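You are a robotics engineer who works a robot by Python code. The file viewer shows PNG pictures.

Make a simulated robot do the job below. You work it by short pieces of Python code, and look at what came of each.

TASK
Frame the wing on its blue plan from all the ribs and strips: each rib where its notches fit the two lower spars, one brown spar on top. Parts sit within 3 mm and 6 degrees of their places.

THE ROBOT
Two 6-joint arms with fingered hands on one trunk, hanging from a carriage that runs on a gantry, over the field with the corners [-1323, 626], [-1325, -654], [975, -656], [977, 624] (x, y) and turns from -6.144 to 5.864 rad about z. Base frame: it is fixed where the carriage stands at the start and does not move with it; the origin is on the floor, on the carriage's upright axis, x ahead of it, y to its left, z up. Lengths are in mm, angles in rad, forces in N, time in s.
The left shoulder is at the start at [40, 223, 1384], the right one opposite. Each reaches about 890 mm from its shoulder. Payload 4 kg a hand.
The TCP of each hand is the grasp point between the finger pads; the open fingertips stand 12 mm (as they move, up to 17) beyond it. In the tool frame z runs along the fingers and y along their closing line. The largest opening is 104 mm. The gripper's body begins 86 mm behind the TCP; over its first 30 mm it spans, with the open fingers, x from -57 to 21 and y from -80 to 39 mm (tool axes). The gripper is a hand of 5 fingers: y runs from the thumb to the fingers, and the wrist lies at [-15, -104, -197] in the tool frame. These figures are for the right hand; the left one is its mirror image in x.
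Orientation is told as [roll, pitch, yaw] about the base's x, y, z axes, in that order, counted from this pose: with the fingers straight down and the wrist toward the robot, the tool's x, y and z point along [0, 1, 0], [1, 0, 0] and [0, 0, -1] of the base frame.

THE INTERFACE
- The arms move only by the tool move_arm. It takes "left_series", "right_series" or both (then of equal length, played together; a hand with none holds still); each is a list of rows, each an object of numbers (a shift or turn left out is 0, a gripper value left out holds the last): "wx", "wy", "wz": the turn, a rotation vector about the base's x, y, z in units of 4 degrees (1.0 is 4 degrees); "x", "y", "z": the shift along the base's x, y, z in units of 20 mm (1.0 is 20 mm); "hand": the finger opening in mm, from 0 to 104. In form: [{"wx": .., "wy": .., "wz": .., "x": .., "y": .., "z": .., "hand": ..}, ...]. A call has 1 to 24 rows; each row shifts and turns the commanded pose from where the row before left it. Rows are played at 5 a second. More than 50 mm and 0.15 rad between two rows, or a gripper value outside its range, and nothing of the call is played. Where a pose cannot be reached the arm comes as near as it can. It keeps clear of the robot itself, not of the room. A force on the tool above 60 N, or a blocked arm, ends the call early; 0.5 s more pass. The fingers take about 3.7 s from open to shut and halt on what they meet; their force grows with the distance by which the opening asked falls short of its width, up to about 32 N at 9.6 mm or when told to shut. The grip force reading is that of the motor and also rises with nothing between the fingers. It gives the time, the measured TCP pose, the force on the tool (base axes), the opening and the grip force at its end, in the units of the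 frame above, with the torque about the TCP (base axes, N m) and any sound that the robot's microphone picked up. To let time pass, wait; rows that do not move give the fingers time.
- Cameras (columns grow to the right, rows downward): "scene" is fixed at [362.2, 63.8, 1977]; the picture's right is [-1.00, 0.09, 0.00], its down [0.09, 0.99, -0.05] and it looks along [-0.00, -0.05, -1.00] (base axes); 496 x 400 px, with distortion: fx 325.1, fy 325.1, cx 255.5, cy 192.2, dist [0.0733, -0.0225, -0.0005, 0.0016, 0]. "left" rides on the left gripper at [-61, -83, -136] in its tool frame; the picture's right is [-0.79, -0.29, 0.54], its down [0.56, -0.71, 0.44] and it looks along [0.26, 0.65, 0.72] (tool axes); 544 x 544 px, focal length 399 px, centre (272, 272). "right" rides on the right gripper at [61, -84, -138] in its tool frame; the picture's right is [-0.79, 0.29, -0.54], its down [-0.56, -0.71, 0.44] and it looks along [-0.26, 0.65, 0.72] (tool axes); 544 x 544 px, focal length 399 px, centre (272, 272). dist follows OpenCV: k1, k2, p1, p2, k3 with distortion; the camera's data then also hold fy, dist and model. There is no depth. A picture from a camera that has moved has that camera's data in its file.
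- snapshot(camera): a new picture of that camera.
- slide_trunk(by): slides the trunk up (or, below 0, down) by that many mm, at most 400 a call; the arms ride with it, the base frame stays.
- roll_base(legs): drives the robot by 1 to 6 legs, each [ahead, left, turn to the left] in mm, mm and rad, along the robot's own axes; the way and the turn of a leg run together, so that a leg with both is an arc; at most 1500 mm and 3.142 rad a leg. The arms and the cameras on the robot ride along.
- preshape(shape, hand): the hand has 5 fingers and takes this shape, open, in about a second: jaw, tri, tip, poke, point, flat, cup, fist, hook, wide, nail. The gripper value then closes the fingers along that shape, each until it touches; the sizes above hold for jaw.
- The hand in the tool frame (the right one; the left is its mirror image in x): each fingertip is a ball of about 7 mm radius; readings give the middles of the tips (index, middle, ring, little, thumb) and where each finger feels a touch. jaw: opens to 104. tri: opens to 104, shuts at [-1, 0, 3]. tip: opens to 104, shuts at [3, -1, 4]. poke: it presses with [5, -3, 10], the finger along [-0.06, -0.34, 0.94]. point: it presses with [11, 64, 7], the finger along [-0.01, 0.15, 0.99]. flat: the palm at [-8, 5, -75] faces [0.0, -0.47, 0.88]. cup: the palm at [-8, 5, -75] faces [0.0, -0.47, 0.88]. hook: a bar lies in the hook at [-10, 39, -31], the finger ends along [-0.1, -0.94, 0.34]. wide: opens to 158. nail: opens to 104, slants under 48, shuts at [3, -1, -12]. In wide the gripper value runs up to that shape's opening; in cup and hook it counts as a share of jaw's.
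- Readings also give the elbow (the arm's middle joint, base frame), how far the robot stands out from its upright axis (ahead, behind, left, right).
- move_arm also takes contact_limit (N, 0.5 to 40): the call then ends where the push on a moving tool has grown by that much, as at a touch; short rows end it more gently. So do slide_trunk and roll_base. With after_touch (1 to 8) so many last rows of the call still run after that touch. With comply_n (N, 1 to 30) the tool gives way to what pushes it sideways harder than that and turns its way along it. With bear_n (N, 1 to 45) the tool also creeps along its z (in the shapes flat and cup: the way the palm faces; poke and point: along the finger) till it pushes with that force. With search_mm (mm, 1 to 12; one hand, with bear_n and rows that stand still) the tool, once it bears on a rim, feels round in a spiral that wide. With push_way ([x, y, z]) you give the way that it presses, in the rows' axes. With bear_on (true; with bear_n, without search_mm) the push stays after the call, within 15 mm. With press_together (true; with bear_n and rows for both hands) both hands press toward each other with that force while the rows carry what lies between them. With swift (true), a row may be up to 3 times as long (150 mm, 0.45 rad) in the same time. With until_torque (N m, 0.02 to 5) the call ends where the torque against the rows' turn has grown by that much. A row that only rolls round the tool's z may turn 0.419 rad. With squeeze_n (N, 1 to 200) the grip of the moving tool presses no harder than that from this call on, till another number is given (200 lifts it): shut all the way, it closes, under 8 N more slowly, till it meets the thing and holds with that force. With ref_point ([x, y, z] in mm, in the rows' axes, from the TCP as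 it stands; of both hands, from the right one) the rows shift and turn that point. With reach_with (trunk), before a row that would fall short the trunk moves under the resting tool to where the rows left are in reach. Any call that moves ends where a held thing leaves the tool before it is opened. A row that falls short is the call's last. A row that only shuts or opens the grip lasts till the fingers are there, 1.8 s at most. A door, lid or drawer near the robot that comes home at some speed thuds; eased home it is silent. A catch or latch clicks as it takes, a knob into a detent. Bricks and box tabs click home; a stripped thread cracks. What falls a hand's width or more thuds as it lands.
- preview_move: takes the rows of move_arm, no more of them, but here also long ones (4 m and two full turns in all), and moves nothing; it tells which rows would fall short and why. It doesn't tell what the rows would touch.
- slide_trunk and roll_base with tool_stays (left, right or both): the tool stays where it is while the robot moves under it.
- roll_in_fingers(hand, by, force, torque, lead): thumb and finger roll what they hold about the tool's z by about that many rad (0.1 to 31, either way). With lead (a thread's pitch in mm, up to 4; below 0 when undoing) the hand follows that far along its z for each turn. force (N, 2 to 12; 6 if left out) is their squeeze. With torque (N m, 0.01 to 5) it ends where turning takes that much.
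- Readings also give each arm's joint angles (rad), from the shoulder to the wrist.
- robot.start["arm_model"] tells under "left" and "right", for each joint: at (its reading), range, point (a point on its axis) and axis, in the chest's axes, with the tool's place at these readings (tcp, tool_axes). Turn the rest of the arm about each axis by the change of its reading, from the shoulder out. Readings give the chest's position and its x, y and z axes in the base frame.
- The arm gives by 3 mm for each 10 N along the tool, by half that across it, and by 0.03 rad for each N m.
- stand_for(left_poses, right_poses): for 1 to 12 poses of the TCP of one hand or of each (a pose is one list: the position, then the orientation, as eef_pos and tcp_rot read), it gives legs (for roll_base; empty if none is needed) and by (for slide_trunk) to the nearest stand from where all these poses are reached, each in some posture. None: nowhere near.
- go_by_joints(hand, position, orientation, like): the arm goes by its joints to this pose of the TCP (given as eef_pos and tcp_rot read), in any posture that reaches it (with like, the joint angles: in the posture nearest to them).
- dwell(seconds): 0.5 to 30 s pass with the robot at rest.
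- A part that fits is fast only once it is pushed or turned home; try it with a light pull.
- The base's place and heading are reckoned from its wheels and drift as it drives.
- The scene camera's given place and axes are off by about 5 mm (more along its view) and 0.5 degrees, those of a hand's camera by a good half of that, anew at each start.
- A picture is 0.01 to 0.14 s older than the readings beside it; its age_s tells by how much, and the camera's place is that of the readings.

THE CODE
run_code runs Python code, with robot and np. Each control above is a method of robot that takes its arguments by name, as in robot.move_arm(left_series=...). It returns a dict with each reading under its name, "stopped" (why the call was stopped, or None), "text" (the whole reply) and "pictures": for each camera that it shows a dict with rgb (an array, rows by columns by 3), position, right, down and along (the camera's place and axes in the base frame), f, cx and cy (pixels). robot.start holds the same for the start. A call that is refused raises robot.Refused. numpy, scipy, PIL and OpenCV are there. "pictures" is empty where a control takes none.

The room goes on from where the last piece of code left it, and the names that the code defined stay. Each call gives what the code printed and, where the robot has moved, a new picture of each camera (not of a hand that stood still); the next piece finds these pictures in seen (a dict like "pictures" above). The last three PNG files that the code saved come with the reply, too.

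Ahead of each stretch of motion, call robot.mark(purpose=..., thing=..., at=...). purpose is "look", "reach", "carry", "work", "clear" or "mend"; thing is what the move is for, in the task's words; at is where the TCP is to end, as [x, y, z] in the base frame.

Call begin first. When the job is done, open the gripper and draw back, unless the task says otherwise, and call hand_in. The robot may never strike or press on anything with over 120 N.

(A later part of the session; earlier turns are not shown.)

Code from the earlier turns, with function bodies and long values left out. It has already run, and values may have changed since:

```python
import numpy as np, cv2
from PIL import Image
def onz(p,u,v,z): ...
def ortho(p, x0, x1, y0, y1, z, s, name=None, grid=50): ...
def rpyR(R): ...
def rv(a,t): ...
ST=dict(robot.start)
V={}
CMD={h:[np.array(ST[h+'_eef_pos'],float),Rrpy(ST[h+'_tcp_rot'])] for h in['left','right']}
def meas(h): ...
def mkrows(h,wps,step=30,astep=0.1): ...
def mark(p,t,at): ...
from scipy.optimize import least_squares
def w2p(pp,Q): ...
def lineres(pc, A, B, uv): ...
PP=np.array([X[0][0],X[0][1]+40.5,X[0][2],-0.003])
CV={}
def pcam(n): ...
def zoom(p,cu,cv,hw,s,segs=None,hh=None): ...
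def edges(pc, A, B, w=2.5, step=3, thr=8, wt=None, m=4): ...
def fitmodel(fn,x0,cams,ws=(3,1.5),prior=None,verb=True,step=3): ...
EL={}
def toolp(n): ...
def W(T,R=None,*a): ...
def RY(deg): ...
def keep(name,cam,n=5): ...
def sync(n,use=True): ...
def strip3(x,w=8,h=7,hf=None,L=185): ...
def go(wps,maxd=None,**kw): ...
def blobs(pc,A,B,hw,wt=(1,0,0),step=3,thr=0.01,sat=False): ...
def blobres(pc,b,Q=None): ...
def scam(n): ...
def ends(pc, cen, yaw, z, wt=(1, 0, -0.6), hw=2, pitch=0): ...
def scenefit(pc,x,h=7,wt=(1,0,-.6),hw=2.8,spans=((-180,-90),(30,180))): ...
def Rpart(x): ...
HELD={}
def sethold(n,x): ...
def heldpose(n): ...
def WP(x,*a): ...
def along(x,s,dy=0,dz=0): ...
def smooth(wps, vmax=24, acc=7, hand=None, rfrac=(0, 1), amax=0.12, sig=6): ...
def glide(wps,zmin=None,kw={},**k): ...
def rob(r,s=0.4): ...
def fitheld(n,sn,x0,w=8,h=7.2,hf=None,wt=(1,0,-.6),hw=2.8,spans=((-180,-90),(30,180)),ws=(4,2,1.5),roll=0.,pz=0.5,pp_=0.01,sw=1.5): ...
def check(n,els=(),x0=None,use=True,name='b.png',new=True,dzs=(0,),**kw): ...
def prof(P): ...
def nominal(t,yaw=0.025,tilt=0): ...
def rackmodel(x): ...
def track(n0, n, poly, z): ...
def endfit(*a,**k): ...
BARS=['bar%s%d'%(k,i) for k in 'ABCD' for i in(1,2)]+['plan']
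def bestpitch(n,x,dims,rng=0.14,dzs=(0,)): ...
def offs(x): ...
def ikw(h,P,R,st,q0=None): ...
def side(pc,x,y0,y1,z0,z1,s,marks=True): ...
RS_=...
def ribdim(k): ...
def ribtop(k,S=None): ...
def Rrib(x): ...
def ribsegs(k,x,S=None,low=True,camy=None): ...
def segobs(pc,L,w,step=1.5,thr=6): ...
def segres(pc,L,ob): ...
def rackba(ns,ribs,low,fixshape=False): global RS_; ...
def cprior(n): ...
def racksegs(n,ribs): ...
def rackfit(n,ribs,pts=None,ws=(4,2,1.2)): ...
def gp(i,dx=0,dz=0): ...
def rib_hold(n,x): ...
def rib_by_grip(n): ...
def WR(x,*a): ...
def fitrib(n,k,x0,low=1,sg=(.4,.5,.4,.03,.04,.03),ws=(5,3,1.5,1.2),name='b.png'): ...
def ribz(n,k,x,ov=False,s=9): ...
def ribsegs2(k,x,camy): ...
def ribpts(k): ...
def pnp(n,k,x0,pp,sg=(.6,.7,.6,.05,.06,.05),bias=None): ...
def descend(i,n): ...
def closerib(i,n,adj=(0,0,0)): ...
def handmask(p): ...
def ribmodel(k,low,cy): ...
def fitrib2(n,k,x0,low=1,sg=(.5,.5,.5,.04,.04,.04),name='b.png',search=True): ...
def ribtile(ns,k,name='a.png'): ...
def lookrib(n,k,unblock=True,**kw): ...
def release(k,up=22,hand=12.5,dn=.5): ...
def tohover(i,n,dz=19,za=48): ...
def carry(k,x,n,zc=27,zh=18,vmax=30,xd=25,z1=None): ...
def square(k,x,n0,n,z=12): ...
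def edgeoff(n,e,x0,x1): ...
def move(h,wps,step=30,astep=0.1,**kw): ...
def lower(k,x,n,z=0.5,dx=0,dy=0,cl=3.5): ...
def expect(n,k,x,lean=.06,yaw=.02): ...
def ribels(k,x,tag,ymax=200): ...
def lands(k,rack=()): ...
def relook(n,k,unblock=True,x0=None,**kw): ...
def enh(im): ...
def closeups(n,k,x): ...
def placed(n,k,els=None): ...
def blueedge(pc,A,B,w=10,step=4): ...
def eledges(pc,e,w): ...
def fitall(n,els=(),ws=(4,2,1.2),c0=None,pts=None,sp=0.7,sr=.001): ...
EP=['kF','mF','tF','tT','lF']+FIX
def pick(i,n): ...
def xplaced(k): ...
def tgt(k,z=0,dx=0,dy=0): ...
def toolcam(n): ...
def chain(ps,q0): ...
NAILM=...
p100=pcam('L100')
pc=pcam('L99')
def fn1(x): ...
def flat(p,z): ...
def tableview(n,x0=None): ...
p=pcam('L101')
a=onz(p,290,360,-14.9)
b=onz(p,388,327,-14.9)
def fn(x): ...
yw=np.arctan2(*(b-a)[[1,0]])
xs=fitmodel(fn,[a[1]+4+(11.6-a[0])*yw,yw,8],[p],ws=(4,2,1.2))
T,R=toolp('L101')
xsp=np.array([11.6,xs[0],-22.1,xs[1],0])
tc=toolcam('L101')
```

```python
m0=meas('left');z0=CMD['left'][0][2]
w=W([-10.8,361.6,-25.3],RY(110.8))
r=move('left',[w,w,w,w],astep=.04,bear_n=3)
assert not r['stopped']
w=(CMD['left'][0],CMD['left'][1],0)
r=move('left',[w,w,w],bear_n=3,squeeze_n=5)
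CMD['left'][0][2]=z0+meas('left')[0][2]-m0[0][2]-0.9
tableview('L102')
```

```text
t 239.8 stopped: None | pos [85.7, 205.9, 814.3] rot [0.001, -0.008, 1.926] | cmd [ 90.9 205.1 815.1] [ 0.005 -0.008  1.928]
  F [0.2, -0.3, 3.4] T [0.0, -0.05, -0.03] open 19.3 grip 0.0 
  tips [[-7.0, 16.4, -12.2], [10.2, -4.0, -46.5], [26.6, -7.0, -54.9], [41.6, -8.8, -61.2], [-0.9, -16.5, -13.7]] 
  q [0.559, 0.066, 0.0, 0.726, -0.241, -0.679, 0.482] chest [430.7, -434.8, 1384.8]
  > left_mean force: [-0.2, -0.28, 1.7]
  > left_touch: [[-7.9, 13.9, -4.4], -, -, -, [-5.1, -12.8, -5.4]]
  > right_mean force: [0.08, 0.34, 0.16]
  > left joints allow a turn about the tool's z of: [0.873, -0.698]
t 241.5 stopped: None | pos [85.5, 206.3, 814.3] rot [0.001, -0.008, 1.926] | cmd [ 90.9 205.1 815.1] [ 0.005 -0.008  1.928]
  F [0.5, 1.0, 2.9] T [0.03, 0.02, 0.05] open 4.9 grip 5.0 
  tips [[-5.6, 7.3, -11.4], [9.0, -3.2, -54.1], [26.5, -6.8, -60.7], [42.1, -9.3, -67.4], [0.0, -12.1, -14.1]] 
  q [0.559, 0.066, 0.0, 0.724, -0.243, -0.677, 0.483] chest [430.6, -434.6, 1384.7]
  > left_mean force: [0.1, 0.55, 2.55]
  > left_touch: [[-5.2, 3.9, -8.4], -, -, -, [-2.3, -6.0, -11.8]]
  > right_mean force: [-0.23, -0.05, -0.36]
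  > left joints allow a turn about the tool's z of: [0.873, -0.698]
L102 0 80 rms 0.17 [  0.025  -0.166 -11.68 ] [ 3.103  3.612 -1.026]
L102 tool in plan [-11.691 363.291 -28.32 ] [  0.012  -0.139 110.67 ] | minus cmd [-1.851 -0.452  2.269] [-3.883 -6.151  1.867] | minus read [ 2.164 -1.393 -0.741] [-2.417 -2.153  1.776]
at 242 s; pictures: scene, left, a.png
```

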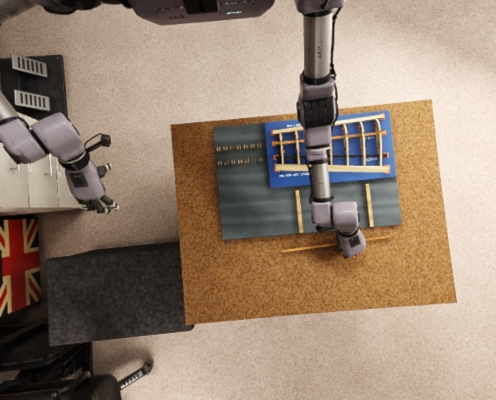

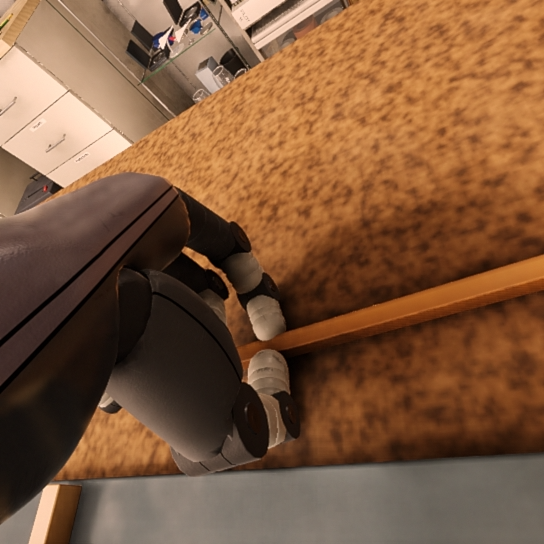

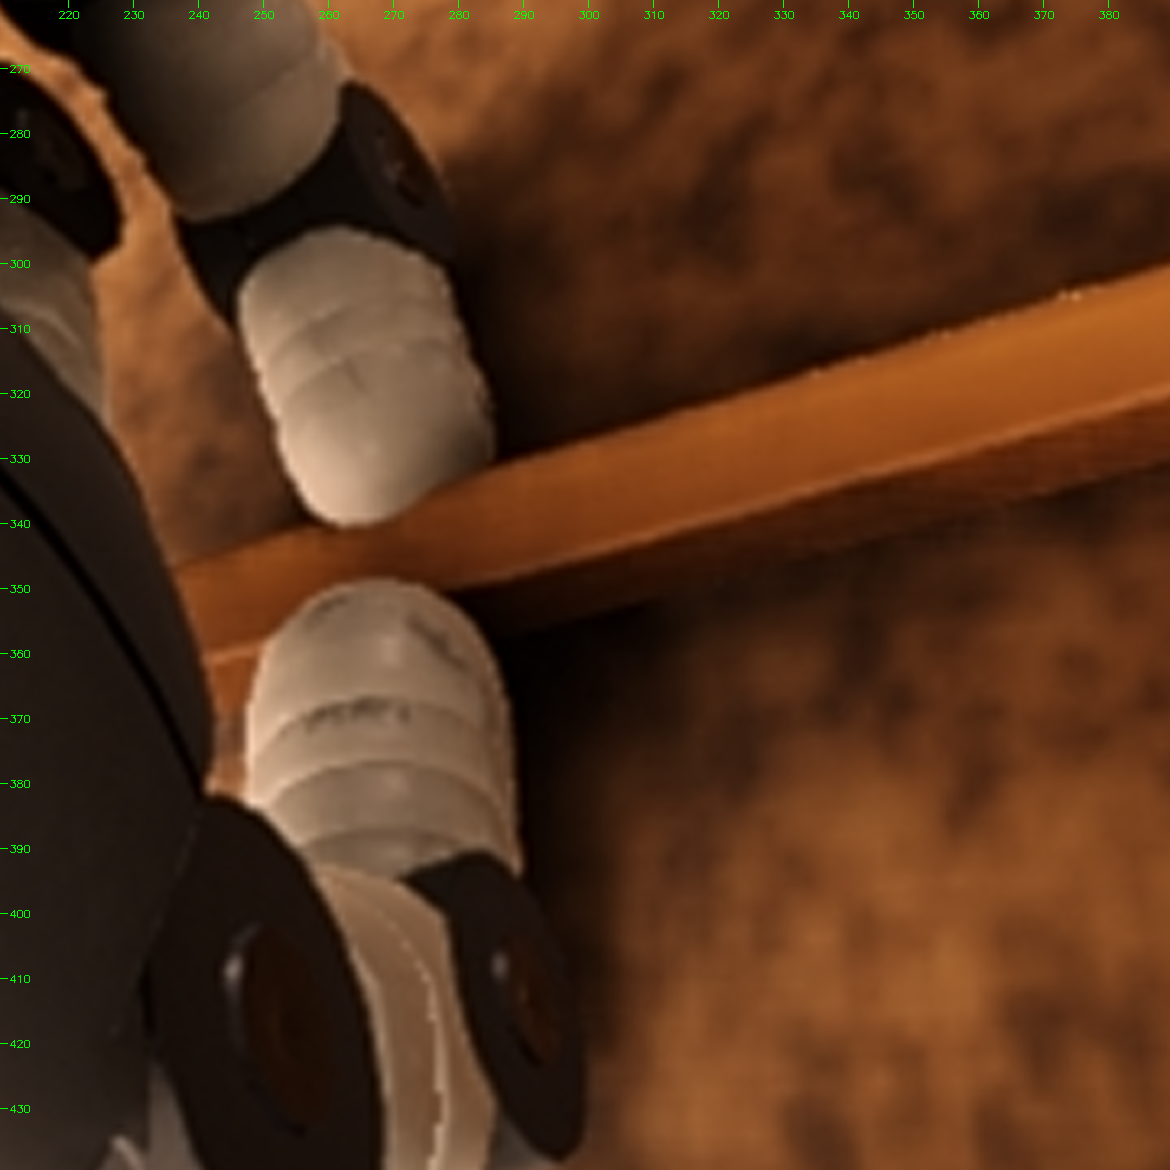

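```python
p=pcam('L102');a=onz(p,290,348,-14.9);b=onz(p,388,320.5,-14.9);yw=np.arctan2(*(b-a)[[1,0]])
xs=fitmodel(fn,[a[1]+4+(11.6-a[0])*yw,yw,8],[p],ws=(4,2,1.2));xsp=np.array([10.8,xs[0],-22.1,xs[1],0]);sethold('L102',xsp)
TG=np.array([0,-.6,20.7,-.002,-.0233])
mark('carry','brown spar for the top',WP(TG)[0])
P,R=CMD['left'];r=move('left',[(P+[0,0,3],R),(P+[0,0,9],R),(P+[0,0,14],R),(P+[0,0,16],R)])
tableview('L103');keep('S103','scene',3);print(ST['clock'])
Image.fromarray(zoom(pcam('L103'),272,350,272,2.4,strip3(heldpose('L103'),L=190),hh=130)).save('b.png')
```

```text
fit [363.204   0.056   7.645] n [32, 32] med 0.13
  held at [-21.011  -8.006  -6.244] axis [-0.954 -0.3   -0.001]
t 242.7 stopped: None | pos [86.0, 203.8, 827.1] rot [0.003, -0.003, 1.929] | cmd [ 90.9 205.1 826.6] [ 0.005 -0.008  1.928]
  F [0.2, 0.6, -0.6] T [0.03, 0.0, 0.01] open 4.0 grip 5.4 
  tips [[-5.9, 6.2, -12.5], [9.9, -3.0, -56.6], [26.8, -5.0, -63.9], [43.1, -8.5, -68.4], [0.0, -12.3, -13.6]] 
  q [0.532, 0.066, 0.0, 0.824, -0.22, -0.75, 0.457] chest [430.7, -434.9, 1384.7]
  > left_touch: [[-4.1, 1.9, -10.1], -, -, -, [-3.6, -4.5, -12.1]]
  > left joints allow a turn about the tool's z of: [0.873, -0.698]
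L103 0 88 rms 0.19 [  0.406   0.297 -11.562] [ 2.339  3.358 -1.986]
L103 tool in plan [-12.188 361.276 -14.681] [  0.172  -0.115 110.663] | minus cmd [-2.347 -2.468 -0.092] [-5.245 -3.678  1.767] | minus read [ 1.714 -1.382 -0.587] [-0.465 -1.12   0.827]
242.7
at 243 s; pictures: scene, left, a.png, b.png
```

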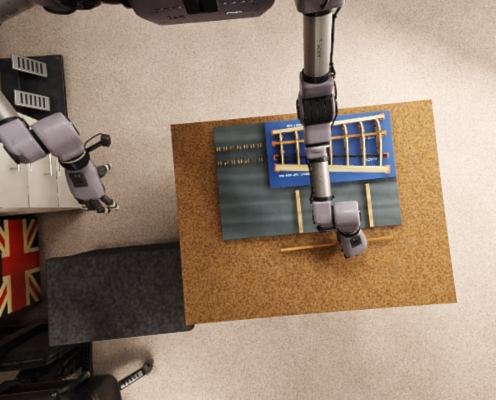

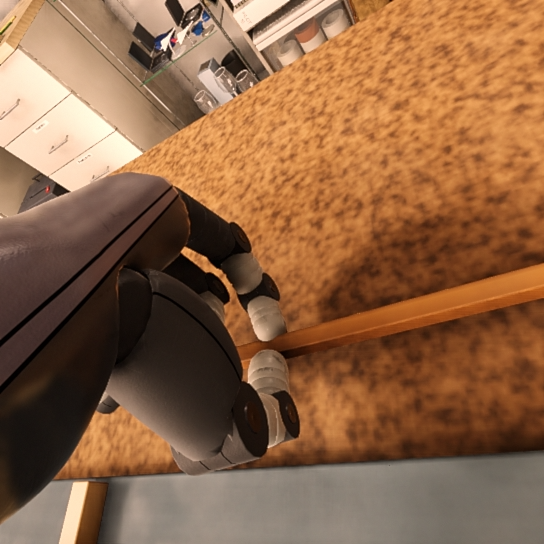

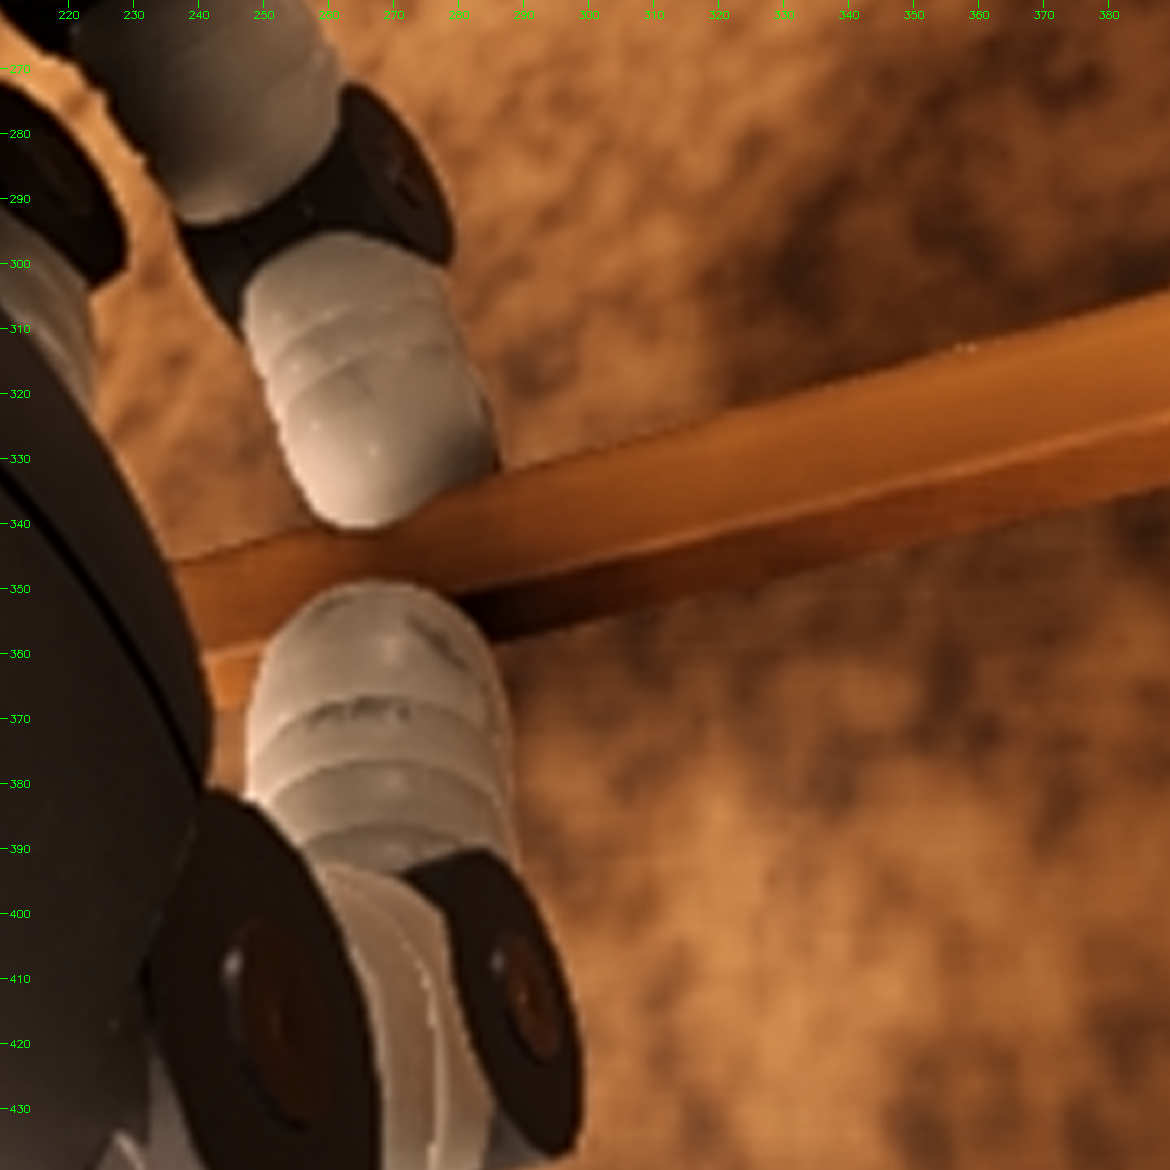

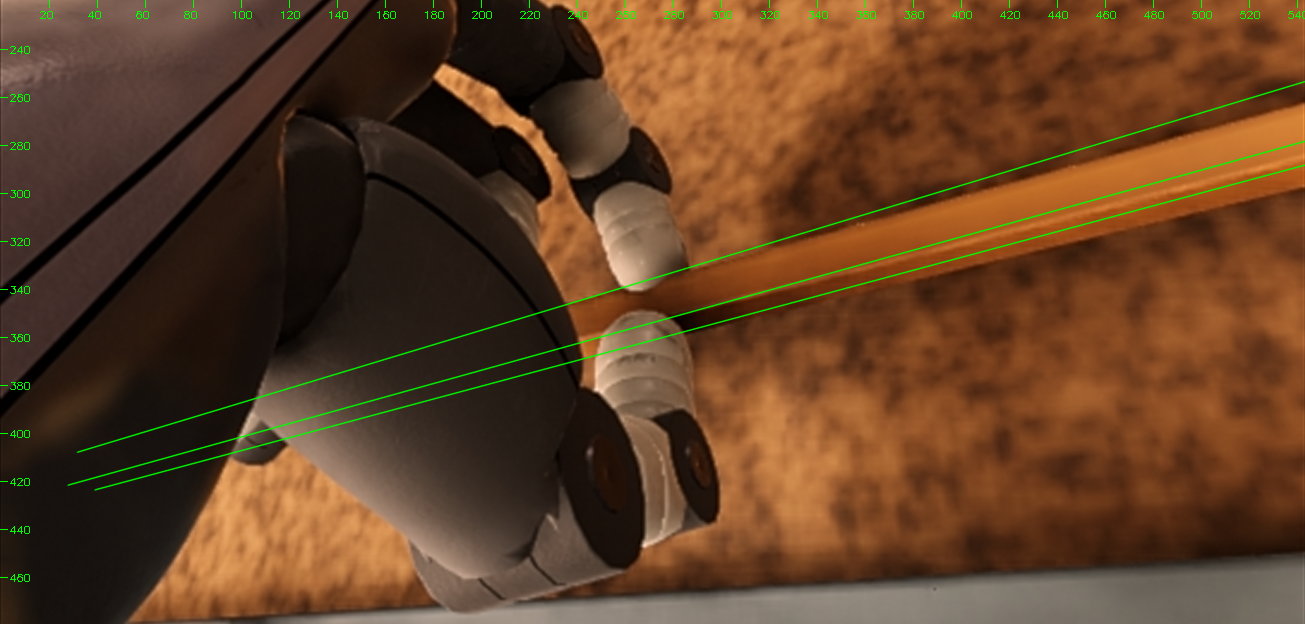

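```python
x0=heldpose('L103');print(x0)
sc=scam('S103');ortho(sc,-260,280,280,420,-2,2.4,'a.png')
for yw in(.02,.035,.05): xs=scenefit(sc,[x0[0],x0[1]+1,x0[2],yw,0],spans=((-180,-110),(30,180)),wt=(1,1,0))
```

```text
[ 10.319 361.194  -8.516   0.056  -0.003]
  scene: y 362.44 yaw 0.0326 n 72 med 0.37
  scene: y 362.41 yaw 0.0329 n 73 med 0.39
  scene: y 362.39 yaw 0.0331 n 73 med 0.39
at 243 s; pictures: a.png
```

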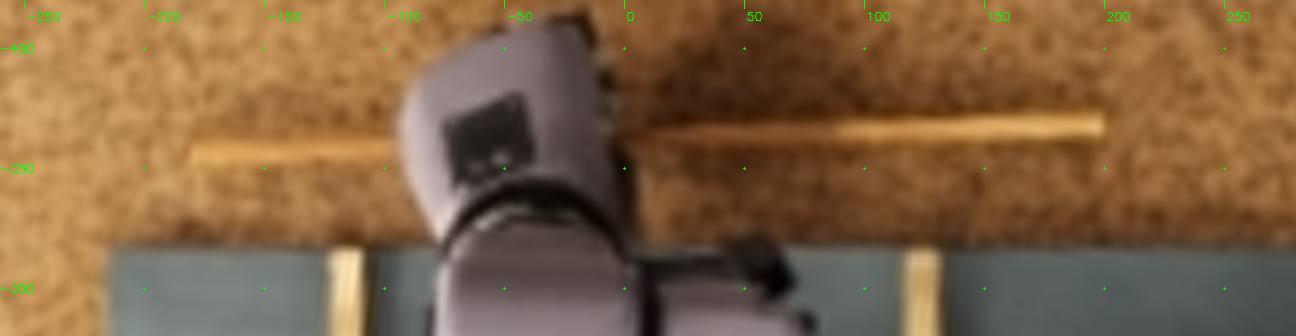

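```python
S0=-18.3
def fitspar(n,sn,x0,wt=(1,0,-.6),spans=((-180,-100),(30,180)),ws=(5,3,1.5,1.2),sg=(.6,.4,.03,.03,.15,.4),sw=1.5,hw=2.8,name='b.png',so=1.5):
    pc=pcam(n);sc=scam(sn) if sn else None;g=along(x0,S0);v0=np.r_[g[1],g[2],x0[3],x0[4],0,-.2,0];v=v0.copy()
    def X(v):
        x=np.r_[g[0],v[:4]];return np.r_[along(x,-S0),v[2:5]]
    def SS(v): return strip3(X(v),8+v[5],7.2)
    def axis(v,s): return np.array([along(X(v),q,v[6],6.9) for q in s])
    for w in ws:
        obs=[edges(pc,*s,w,2,4) for s in SS(v)];bs=[]
        if sc:
            for a_,b_ in spans:
                b=blobs(sc,*axis(v,[a_,b_]),hw,wt);bs.append((b,(b[1]-axis(v,[0]))@Rpart(X(v))[:,0]))
        def f(v):
            S=SS(v)
            return np.concatenate([rob(lineres(pc,*S[i],o)) for i,o in enumerate(obs) if len(o)]+[rob(blobres(sc,b,axis(v,s))*sw) for b,s in bs if len(s)]+[(v-v0)/np.r_[sg,so]])
        r=least_squares(f,v,x_scale=np.r_[sg,so]);v=r.x
    x=X(v);T,R=toolp(n)
    print('  spar',x[:3],'mrad yaw,pitch,roll',(x[3:]*1e3).round(1),'dw,so',v[5:].round(2),[len(o) for o in obs],[len(s) for b,s in bs],np.median(np.abs(r.fun)).round(2))
    print('  pinch in tool',R.T@(along(x,S0)-T),'axis',R.T@Rpart(x)[:,0])
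    if name:Image.fromarray(zoom(pc,272,350,272,2.4,strip3(x,L=190),hh=130)).save(name)
    return x
x0=heldpose('L103');g=along(x0,S0);x0[3]=.033;x0[4]=-.02;x0[:3]=g;x0[:3]=along(x0,-S0)
xs=fitspar('L103','S103',x0,wt=(1,1,0));sethold('L103',xs)
def sp(y,z,yaw=-.002,pitch=-.0233,x=0): return np.array([x,y,z,yaw,pitch])
glide([WP(sp(358,12,x=10)),WP(sp(235,22,x=5))],vmax=14,acc=3,zmin=-14)
keep('L104','left',3);V['L104']['hp']=NAILM;fitall('L104',BARS[:8]+['matB','planB'],c0=cprior('L104'),sp=1,ws=(6,3,2,1.2));sync('L104');keep('S104','scene',4)
print(heldpose('L104'));xs=fitspar('L104','S104',heldpose('L104'));Image.fromarray(zoom(pcam('L104'),300,350,90,6.5)).save('a.png')
```

```text
spar [ 10.333 360.343  -8.901] mrad yaw,pitch,roll [ 36.1 -16.1 -47.8] dw,so [-0.13  1.94] [49, 44, 47] [26, 50] 0.15
  pinch in tool [-3.382 -2.973 -6.091] axis [-0.948 -0.319  0.013]
  held at [-20.725  -8.808  -5.86 ] axis [-0.948 -0.319  0.013]
  15 rows [[-12.2, 361.1, -12.7], [-13.8, 328.9, 8.9], [-16.5, 262.0, 14.3], [-17.5, 236.8, 16.4]]
t 246.0 stopped: None | pos [81.1, 81.9, 860.3] rot [0.007, -0.003, 1.894] | cmd [ 85.4  80.6 857.6] [ 0.012 -0.01   1.89 ]
  F [0.7, 0.2, -0.1] T [0.01, 0.01, -0.02] open 3.9 grip 5.2 
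  tips [[-5.9, 6.2, -12.5], [9.9, -3.0, -56.6], [26.8, -5.0, -63.9], [43.1, -8.5, -68.4], [0.0, -12.3, -13.6]] 
  q [0.099, 0.122, 0.0, 1.552, -0.108, -1.04, 0.374] chest [430.7, -434.8, 1384.7]
  > left_touch: [[-3.6, 2.4, -9.7], -, -, -, [-3.1, -6.0, -10.8]]
  > left joints allow a turn about the tool's z of: [2.269, -2.269]
L104 0 143 rms 0.16 [  0.832  -0.169 -10.66 ] [ 3.556  4.277 -1.136]
L104 tool in plan [-17.459 239.692  16.509] [  0.376  -0.008 108.613] | minus cmd [-2.296  0.434  0.036] [-8.164 -8.087  4.092] | minus read [ 1.531 -0.703 -1.933] [-1.149 -1.789 -0.396]
[  5.03  237.971  22.232   0.     -0.019]
  spar [  5.031 237.65   22.133] mrad yaw,pitch,roll [   2.2  -17.5 -159.7] dw,so [-0.41  1.35] [50, 44, 44] [24, 50] 0.11
  pinch in tool [-3.27  -3.31  -5.967] axis [-0.948 -0.317  0.011]
at 246 s; pictures: scene, left, b.png, a.png
```

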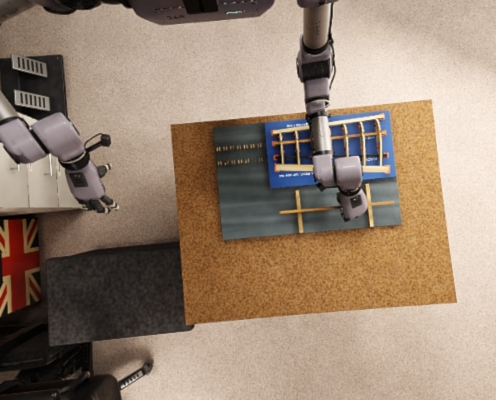

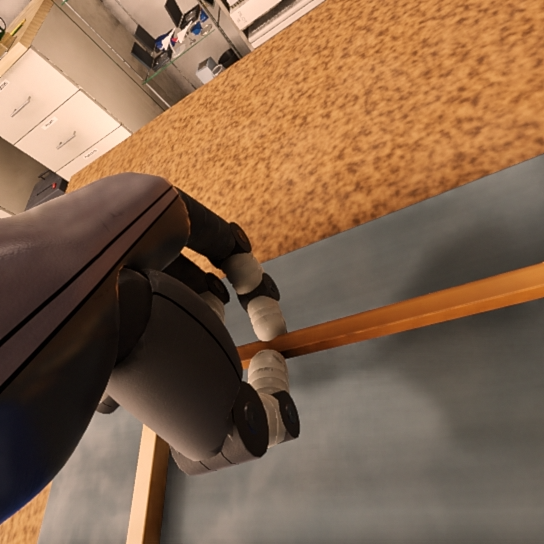

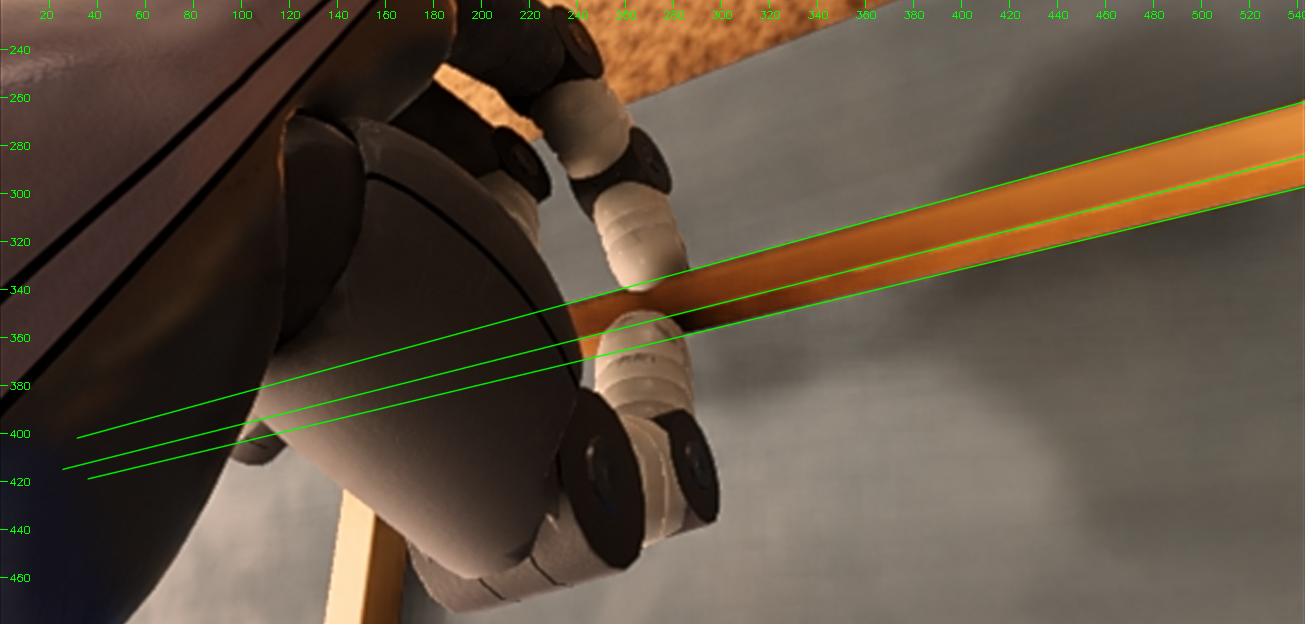

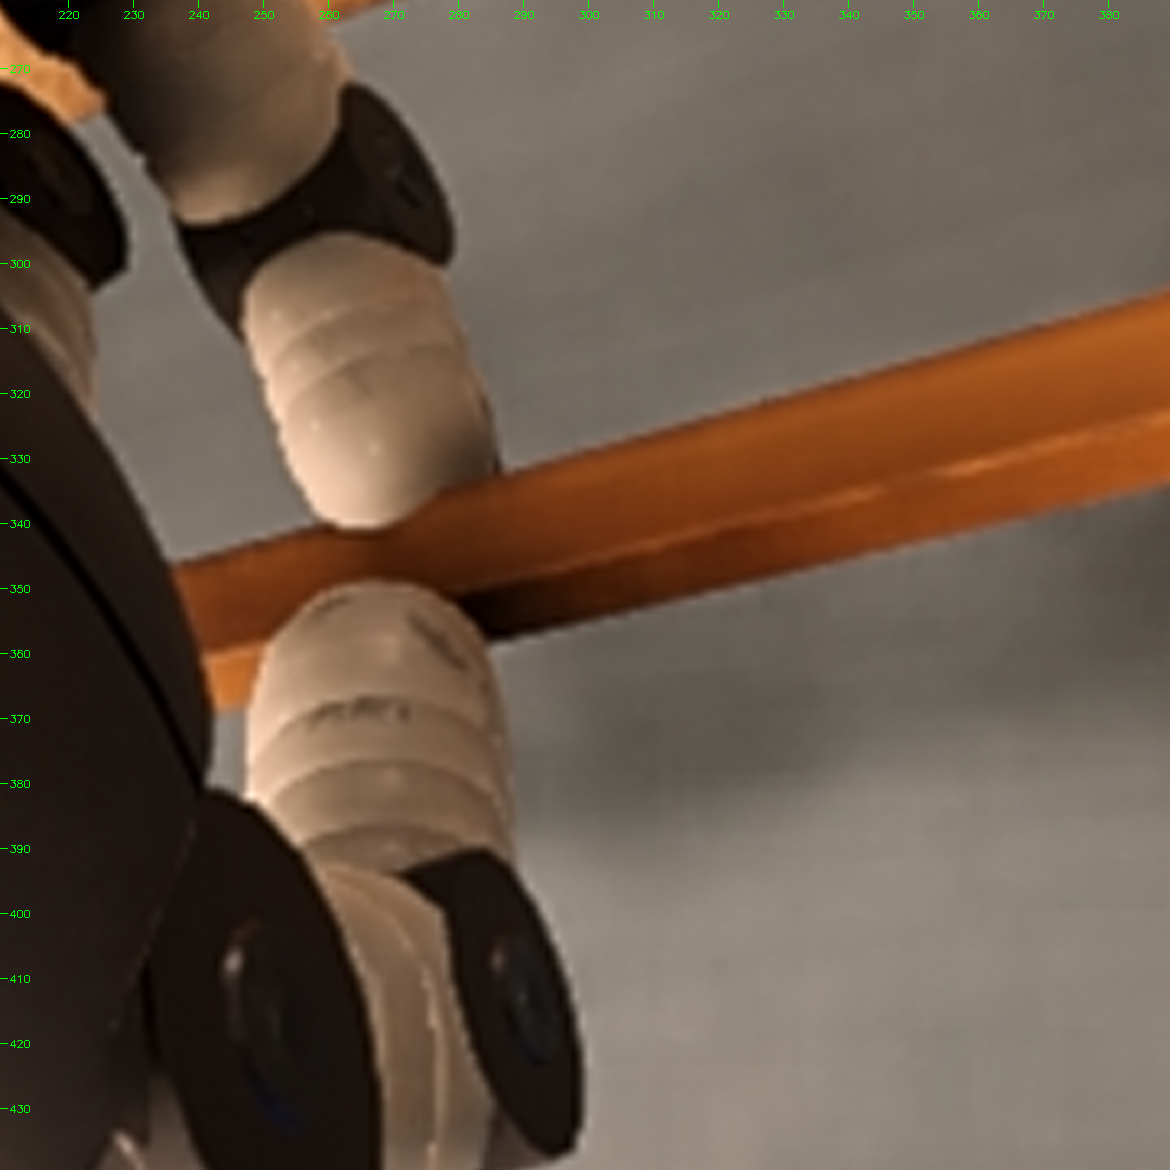

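```python
keep('S104','scene',16);sc=scam('S104');print(ST['clock'])
ortho(sc,-260,280,140,330,29,2.4,'a.png')
for wt in((1,0,-.6),(1,0,0),(.3,.6,.1),(1,1,-1)):
    print(wt,ends(sc,[xs[0],xs[1]+1.3],xs[3],xs[2]+5.5,wt=wt,hw=1.5,pitch=xs[4]))
for xb in(-115.35,123.65):
    for ys in((180,215),(265,300)):
        b=blobs(sc,[xb,ys[0],-2],[xb,ys[1],-2],3.6,(1,0,-.3),2);P=np.array([onz(sc,u[0],u[1],-2) for u in b[0]]);P2=np.array([onz(sc,u[0],u[1],-8) for u in b[0]]);print(xb,ys,np.median(P[:,0]).round(2),np.median(P2[:,0]).round(2))
u=edges(sc,[-218.5,170,-14],[-218.5,305,-14],2,3,3,None);print('mat left',np.median([onz(sc,a,b,-14)[0] for a,b in u]))
for e in('planL','planR'):
    u=blueedge(sc,EL[e][0],EL[e][1],2,3);print(e,EL[e][0][0],np.median([onz(sc,a,b,0)[0] for a,b in u]))
print('lower spar',ends(sc,[0,-.3],0,6,wt=(1,0,-.6),hw=1.5))
```

```text
246.0
(1, 0, -0.6) (array([-190.648,  186.723]), np.float64(-1.9626150167238734))
(1, 0, 0) (array([-190.902,  186.54 ]), np.float64(-2.1808737797334743))
(0.3, 0.6, 0.1) (array([-191.478,  186.28 ]), np.float64(-2.5988781632063933))
(1, 1, -1) (array([-190.829,  186.557]), np.float64(-2.135828045659494))
-115.35 (180, 215) -116.82 -118.78
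-115.35 (265, 300) -115.72 -117.68
123.65 (180, 215) 123.53 122.84
123.65 (265, 300) 123.83 123.14
mat left -220.9716056276658
planL -215.1 -215.0819526369484
planR 214.25349196134482 214.77593307842182
lower spar (array([-194.57 ,  195.729]), np.float64(0.5792997926625247))
at 246 s; pictures: a.png
```

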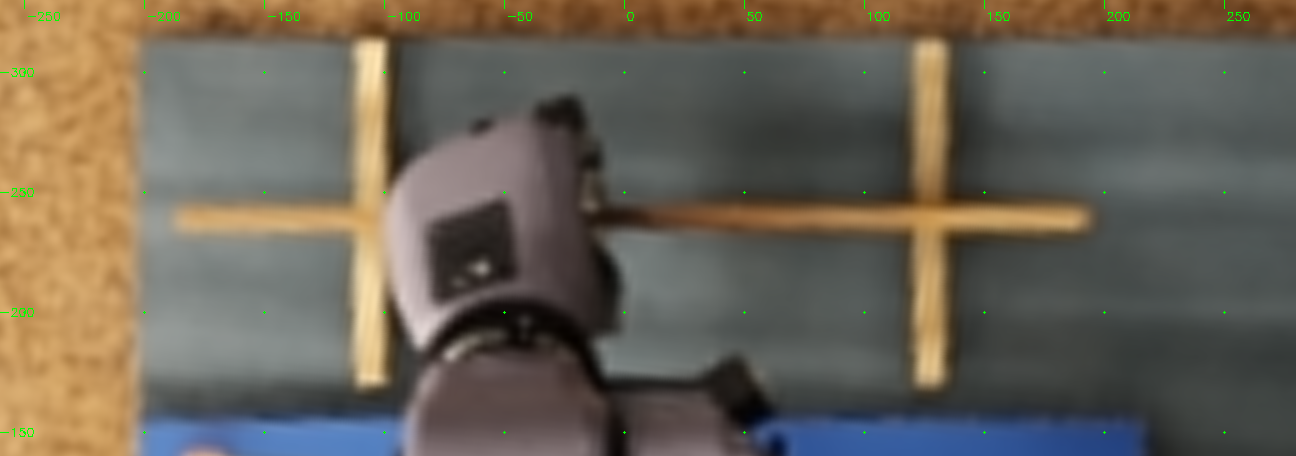

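```python
def sparhold(n,x,roll):
    T,R=toolp(n);Rp=Rpart(x);c=x[:3]+Rp@rv([1,0,0],x[5])@[0,0,3.6];Rr=Rp@rv([1,0,0],roll)
    HELD['t']=R.T@(c-Rr@[0,0,3.6]-T);HELD['R']=R.T@Rr
xs[0]-=1.6;S0=-16.7;sparhold('L104',xs,-.09)
print(np.degrees(rpyR(WP(TG)[1])),w2p(PP,WP(TG)[0]))
wps=[WP(sp(120,39,x=2)),WP(sp(12,39)),WP(sp(-.8,33))]
pts=smooth(wps,vmax=20,acc=3);tx=robot.preview_move(left_series=mkrows('left',pts+[WP(TG)],astep=.149)[0])['text'];print(tx);assert tx.startswith('every row is in reach')
glide(wps,vmax=20,acc=3,zmin=15)
keep('L105','left',5);V['L105']['hp']=NAILM;keep('S105','scene',12)
fitall('L105',EP,c0=cprior('L105'),sp=1.5,ws=(6,3,2,1.2));sync('L105')
Image.fromarray(zoom(pcam('L105'),272,272,272,2.4,np.concatenate([ribsegs(k,xplaced(k),None,0,0) for k in range(7)]))).save('a.png')
```

```text
[ -0.649  -5.592 107.978] [-18.612   1.374  15.381]
every row is in reach
left fingertips at the last pose, as now bent (base frame): [[81.0, -151.0, 872.0], [69.0, -169.0, 915.0], [54.0, -177.0, 922.0], [40.0, -185.0, 926.0], [81.0, -170.0, 871.0]]
  19 rows [[-17.5, 237.7, 16.8], [-18.4, 167.3, 27.1], [-20.2, 54.6, 33.7], [-20.9, 1.6, 27.7]]
t 250.1 stopped: None | pos [76.7, -157.7, 873.5] rot [-0.014, -0.094, 1.888] | cmd [  81.6 -157.5  868.8] [-0.011 -0.098  1.885]
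  F [-0.2, -0.2, 0.6] T [0.02, 0.01, 0.02] open 3.9 grip 4.7 
  tips [[-5.9, 6.2, -12.5], [9.9, -3.0, -56.6], [26.8, -5.0, -63.9], [43.1, -8.5, -68.4], [0.0, -12.3, -13.6]] 
  q [-0.712, 0.265, 0.0, 2.128, -0.232, -0.757, 0.684] chest [430.7, -434.8, 1384.7]
  > left_touch: [[-3.7, 1.2, -10.3], -, -, -, [-2.6, -6.5, -10.3]]
  > left joints allow a turn about the tool's z of: [2.618, -1.92]
L105 0 318 rms 0.29 [ -1.088  -0.231 -11.289] [ 5.432  3.071 -1.292]
L105 tool in plan [-21.825   0.453  28.791] [ -0.847  -5.398 108.307] | minus cmd [-3.214 -0.721  1.109] [-2.142 -4.325  3.895] | minus read [ 0.666 -0.5   -1.542] [ 1.357 -0.959 -0.372]
at 250 s; pictures: scene, left, a.png
```

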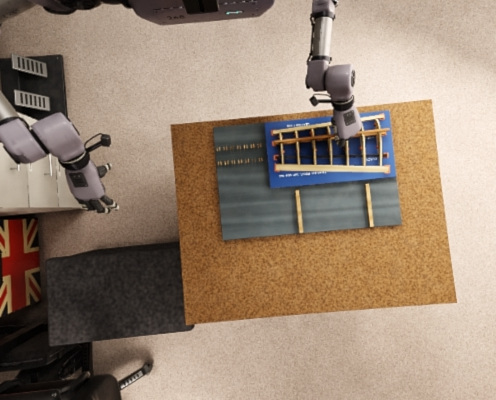

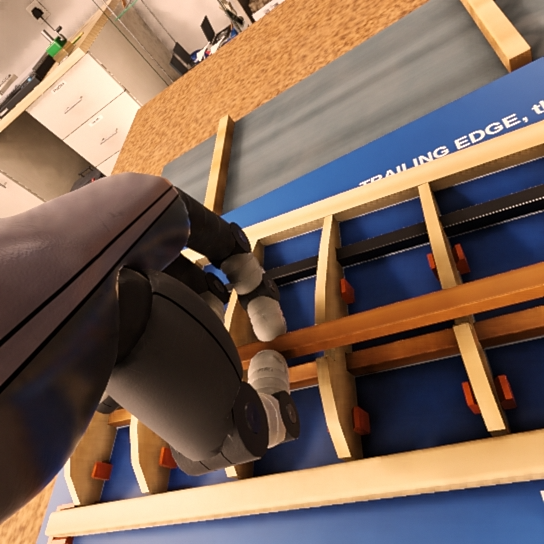

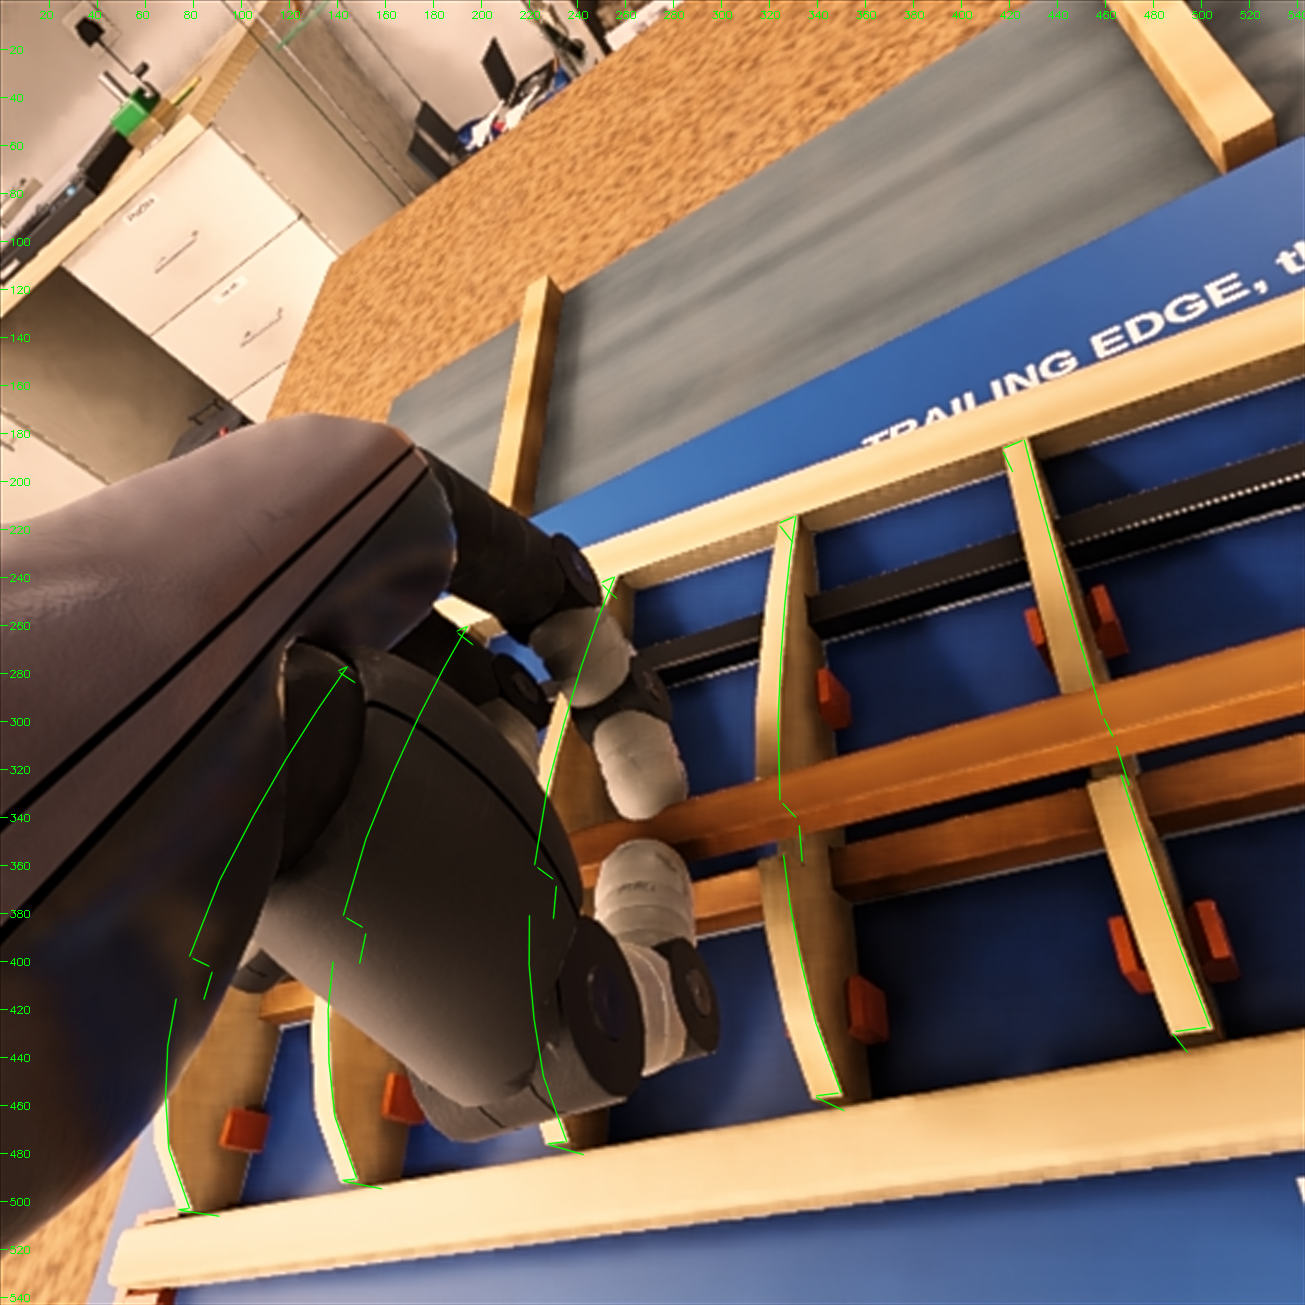

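```python
def ribxy(views,k,x0,ymax=200):
    cams=[pcam(n) for n in views];t=RS_['t'];H=RS_['H'][k];N,T=ribtop(k,RS_);yn,yt,yb=ribdim(k)
    def fn(v): return list(ribsegs(k,np.r_[v[0],v[1],0,0,0,v[2]],None,0,-50))
    return fitmodel(fn,[x0[0],x0[1],0.],cams,ws=(3,1.5,1.2),prior=[1,1,.005],verb=False,step=1.5)
for k,vs in((0,['L78']),(1,['L78']),(1,['L98']),(2,['L98']),(3,['L98']),(3,['L92']),(4,['L92']),(4,['L98']),(5,['L92']),(5,['L86']),(5,['L98']),(6,['L86']),(6,['L92']),(6,['L94']),(6,['L93'])):print(k,vs,ribxy(vs,k,xplaced(k)))
def topels(k):
    x=xplaced(k);N,T=ribtop(k,RS_);t=RS_['t'];out=[]
    for sx in(-t,t):
        for Pn in(N,T):
            for i in range(len(Pn)-1):
                if Pn[i][0]>22 or Pn[i+1][0]<-8:
                    nm='q%d_%d'%(k,len(out));s=np.array([[sx,*Pn[i]],[sx,*Pn[i+1]]])@Rrib(x).T+x[:3];EL[nm]=(s[0],s[1]);out.append(nm)
    return out
WEL=['kF','tF','tT','lF','planB','planL']+BARS[:8]+topels(3)+topels(4)+topels(1)+topels(0)
fitall('L105',WEL,c0=cprior('L105'),sp=1.5,ws=(6,3,2,1.2));sync('L105');print(heldpose('L105')*[1,1,1,1e3,1e3])
xs=fitspar('L105',None,heldpose('L105'),sg=(.6,.3,.03,.003,.15,.4),ws=(3,1.5,1.2))
```

```text
0 ['L78'] [-165.801   -1.109   -0.001]
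1 ['L78'] [-110.724   -0.811    0.001]
1 ['L98'] [-110.318   -1.129    0.002]
2 ['L98'] [-55.032  -0.683  -0.001]
3 ['L98'] [-0.243 -0.938 -0.   ]
3 ['L92'] [-0.113 -0.878 -0.001]
4 ['L92'] [54.297 -0.687  0.007]
4 ['L98'] [54.182 -0.76  -0.001]
5 ['L92'] [109.964  -0.892  -0.001]
5 ['L86'] [109.979  -0.702  -0.002]
5 ['L98'] [109.731  -0.9    -0.015]
6 ['L86'] [164.175  -1.433   0.003]
6 ['L92'] [163.55   -2.455  -0.   ]
6 ['L94'] [164.085  -1.445  -0.005]
6 ['L93'] [164.591  -1.033  -0.005]
L105 0 584 rms 0.37 [  4.665  -0.71  -12.154] [ 8.626 -6.549 -3.055]
L105 tool in plan [-17.745   0.954  27.522] [ -0.6    -5.873 108.529] | minus cmd [ 0.866 -0.221 -0.159] [4.393 2.362 8.185] | minus read [ 4.746  0.001 -2.811] [7.871 5.75  3.917]
[  3.226  -1.433  32.556   2.458 -33.789]
  spar [ 3.226 -1.416 32.557] mrad yaw,pitch,roll [  7.2 -33.7  60.4] dw,so [0.02 0.  ] [50, 44, 45] [] 0.12
  pinch in tool [-3.329 -3.129 -5.914] axis [-0.95  -0.313  0.012]
at 250 s; pictures: b.png
```

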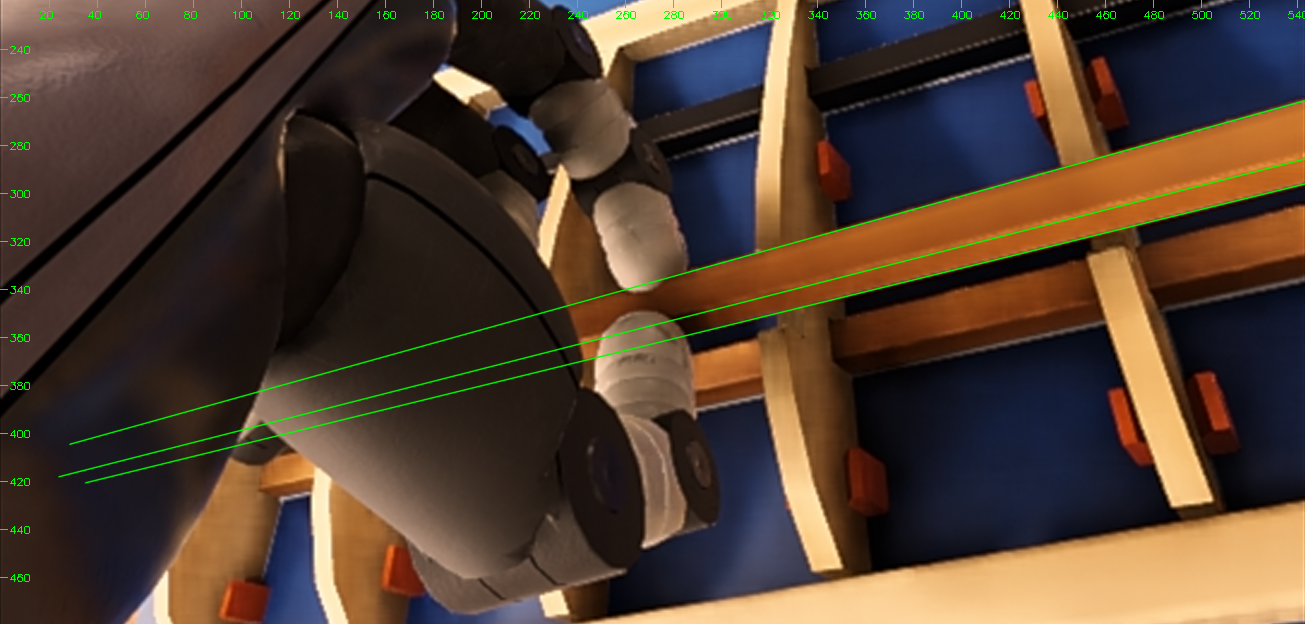

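```python
BASE=['kF','tF','tT','lF','planB','planL']+BARS[:8]
def wingfit(n,name='a.png'):
    fitall(n,BASE,c0=cprior(n),sp=1.5,ws=(6,3,2,1.2));c=CV[n].copy();sync(n,False)
    fitall(n,WEL,c0=c,sp=1.5,ws=(2,1.5,1.2));sync(n)
    if name:Image.fromarray(zoom(pcam(n),272,272,272,2.4,[EL[e] for e in WEL])).save(name)
wingfit('L105');print(heldpose('L105')*[1,1,1,1e3,1e3])
xs=fitspar('L105',None,heldpose('L105'),sg=(.6,.3,.03,.003,.15,.4),ws=(3,1.5,1.2),name=None)
```

```text
L105 0 569 rms 0.26 [ -2.021  -0.715 -11.05 ] [ 2.56   6.172 -1.378]
L105 tool in plan [-22.207   0.499  28.904] [ -0.929  -5.17  108.319] | minus cmd [-3.595 -0.675  1.223] [-5.48  -6.92   3.967] | minus read [ 0.284 -0.454 -1.429] [-1.975 -3.56  -0.301]
L105 0 723 rms 0.3 [ -1.851  -0.815 -11.068] [ 2.238  5.809 -1.502]
L105 tool in plan [-22.089   0.52   28.884] [ -0.916  -5.168 108.343] | minus cmd [-3.477 -0.654  1.203] [-5.574 -6.712  4.413] | minus read [ 0.403 -0.433 -1.449] [-2.071 -3.352  0.144]
[ -1.173  -1.895  34.132  -1.613 -24.686]
  spar [-1.173 -1.878 34.134] mrad yaw,pitch,roll [  3.1 -24.6  50.5] dw,so [0.02 0.  ] [50, 44, 45] [] 0.12
  pinch in tool [-3.33  -3.129 -5.914] axis [-0.95  -0.313  0.012]
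at 250 s; pictures: a.png
```

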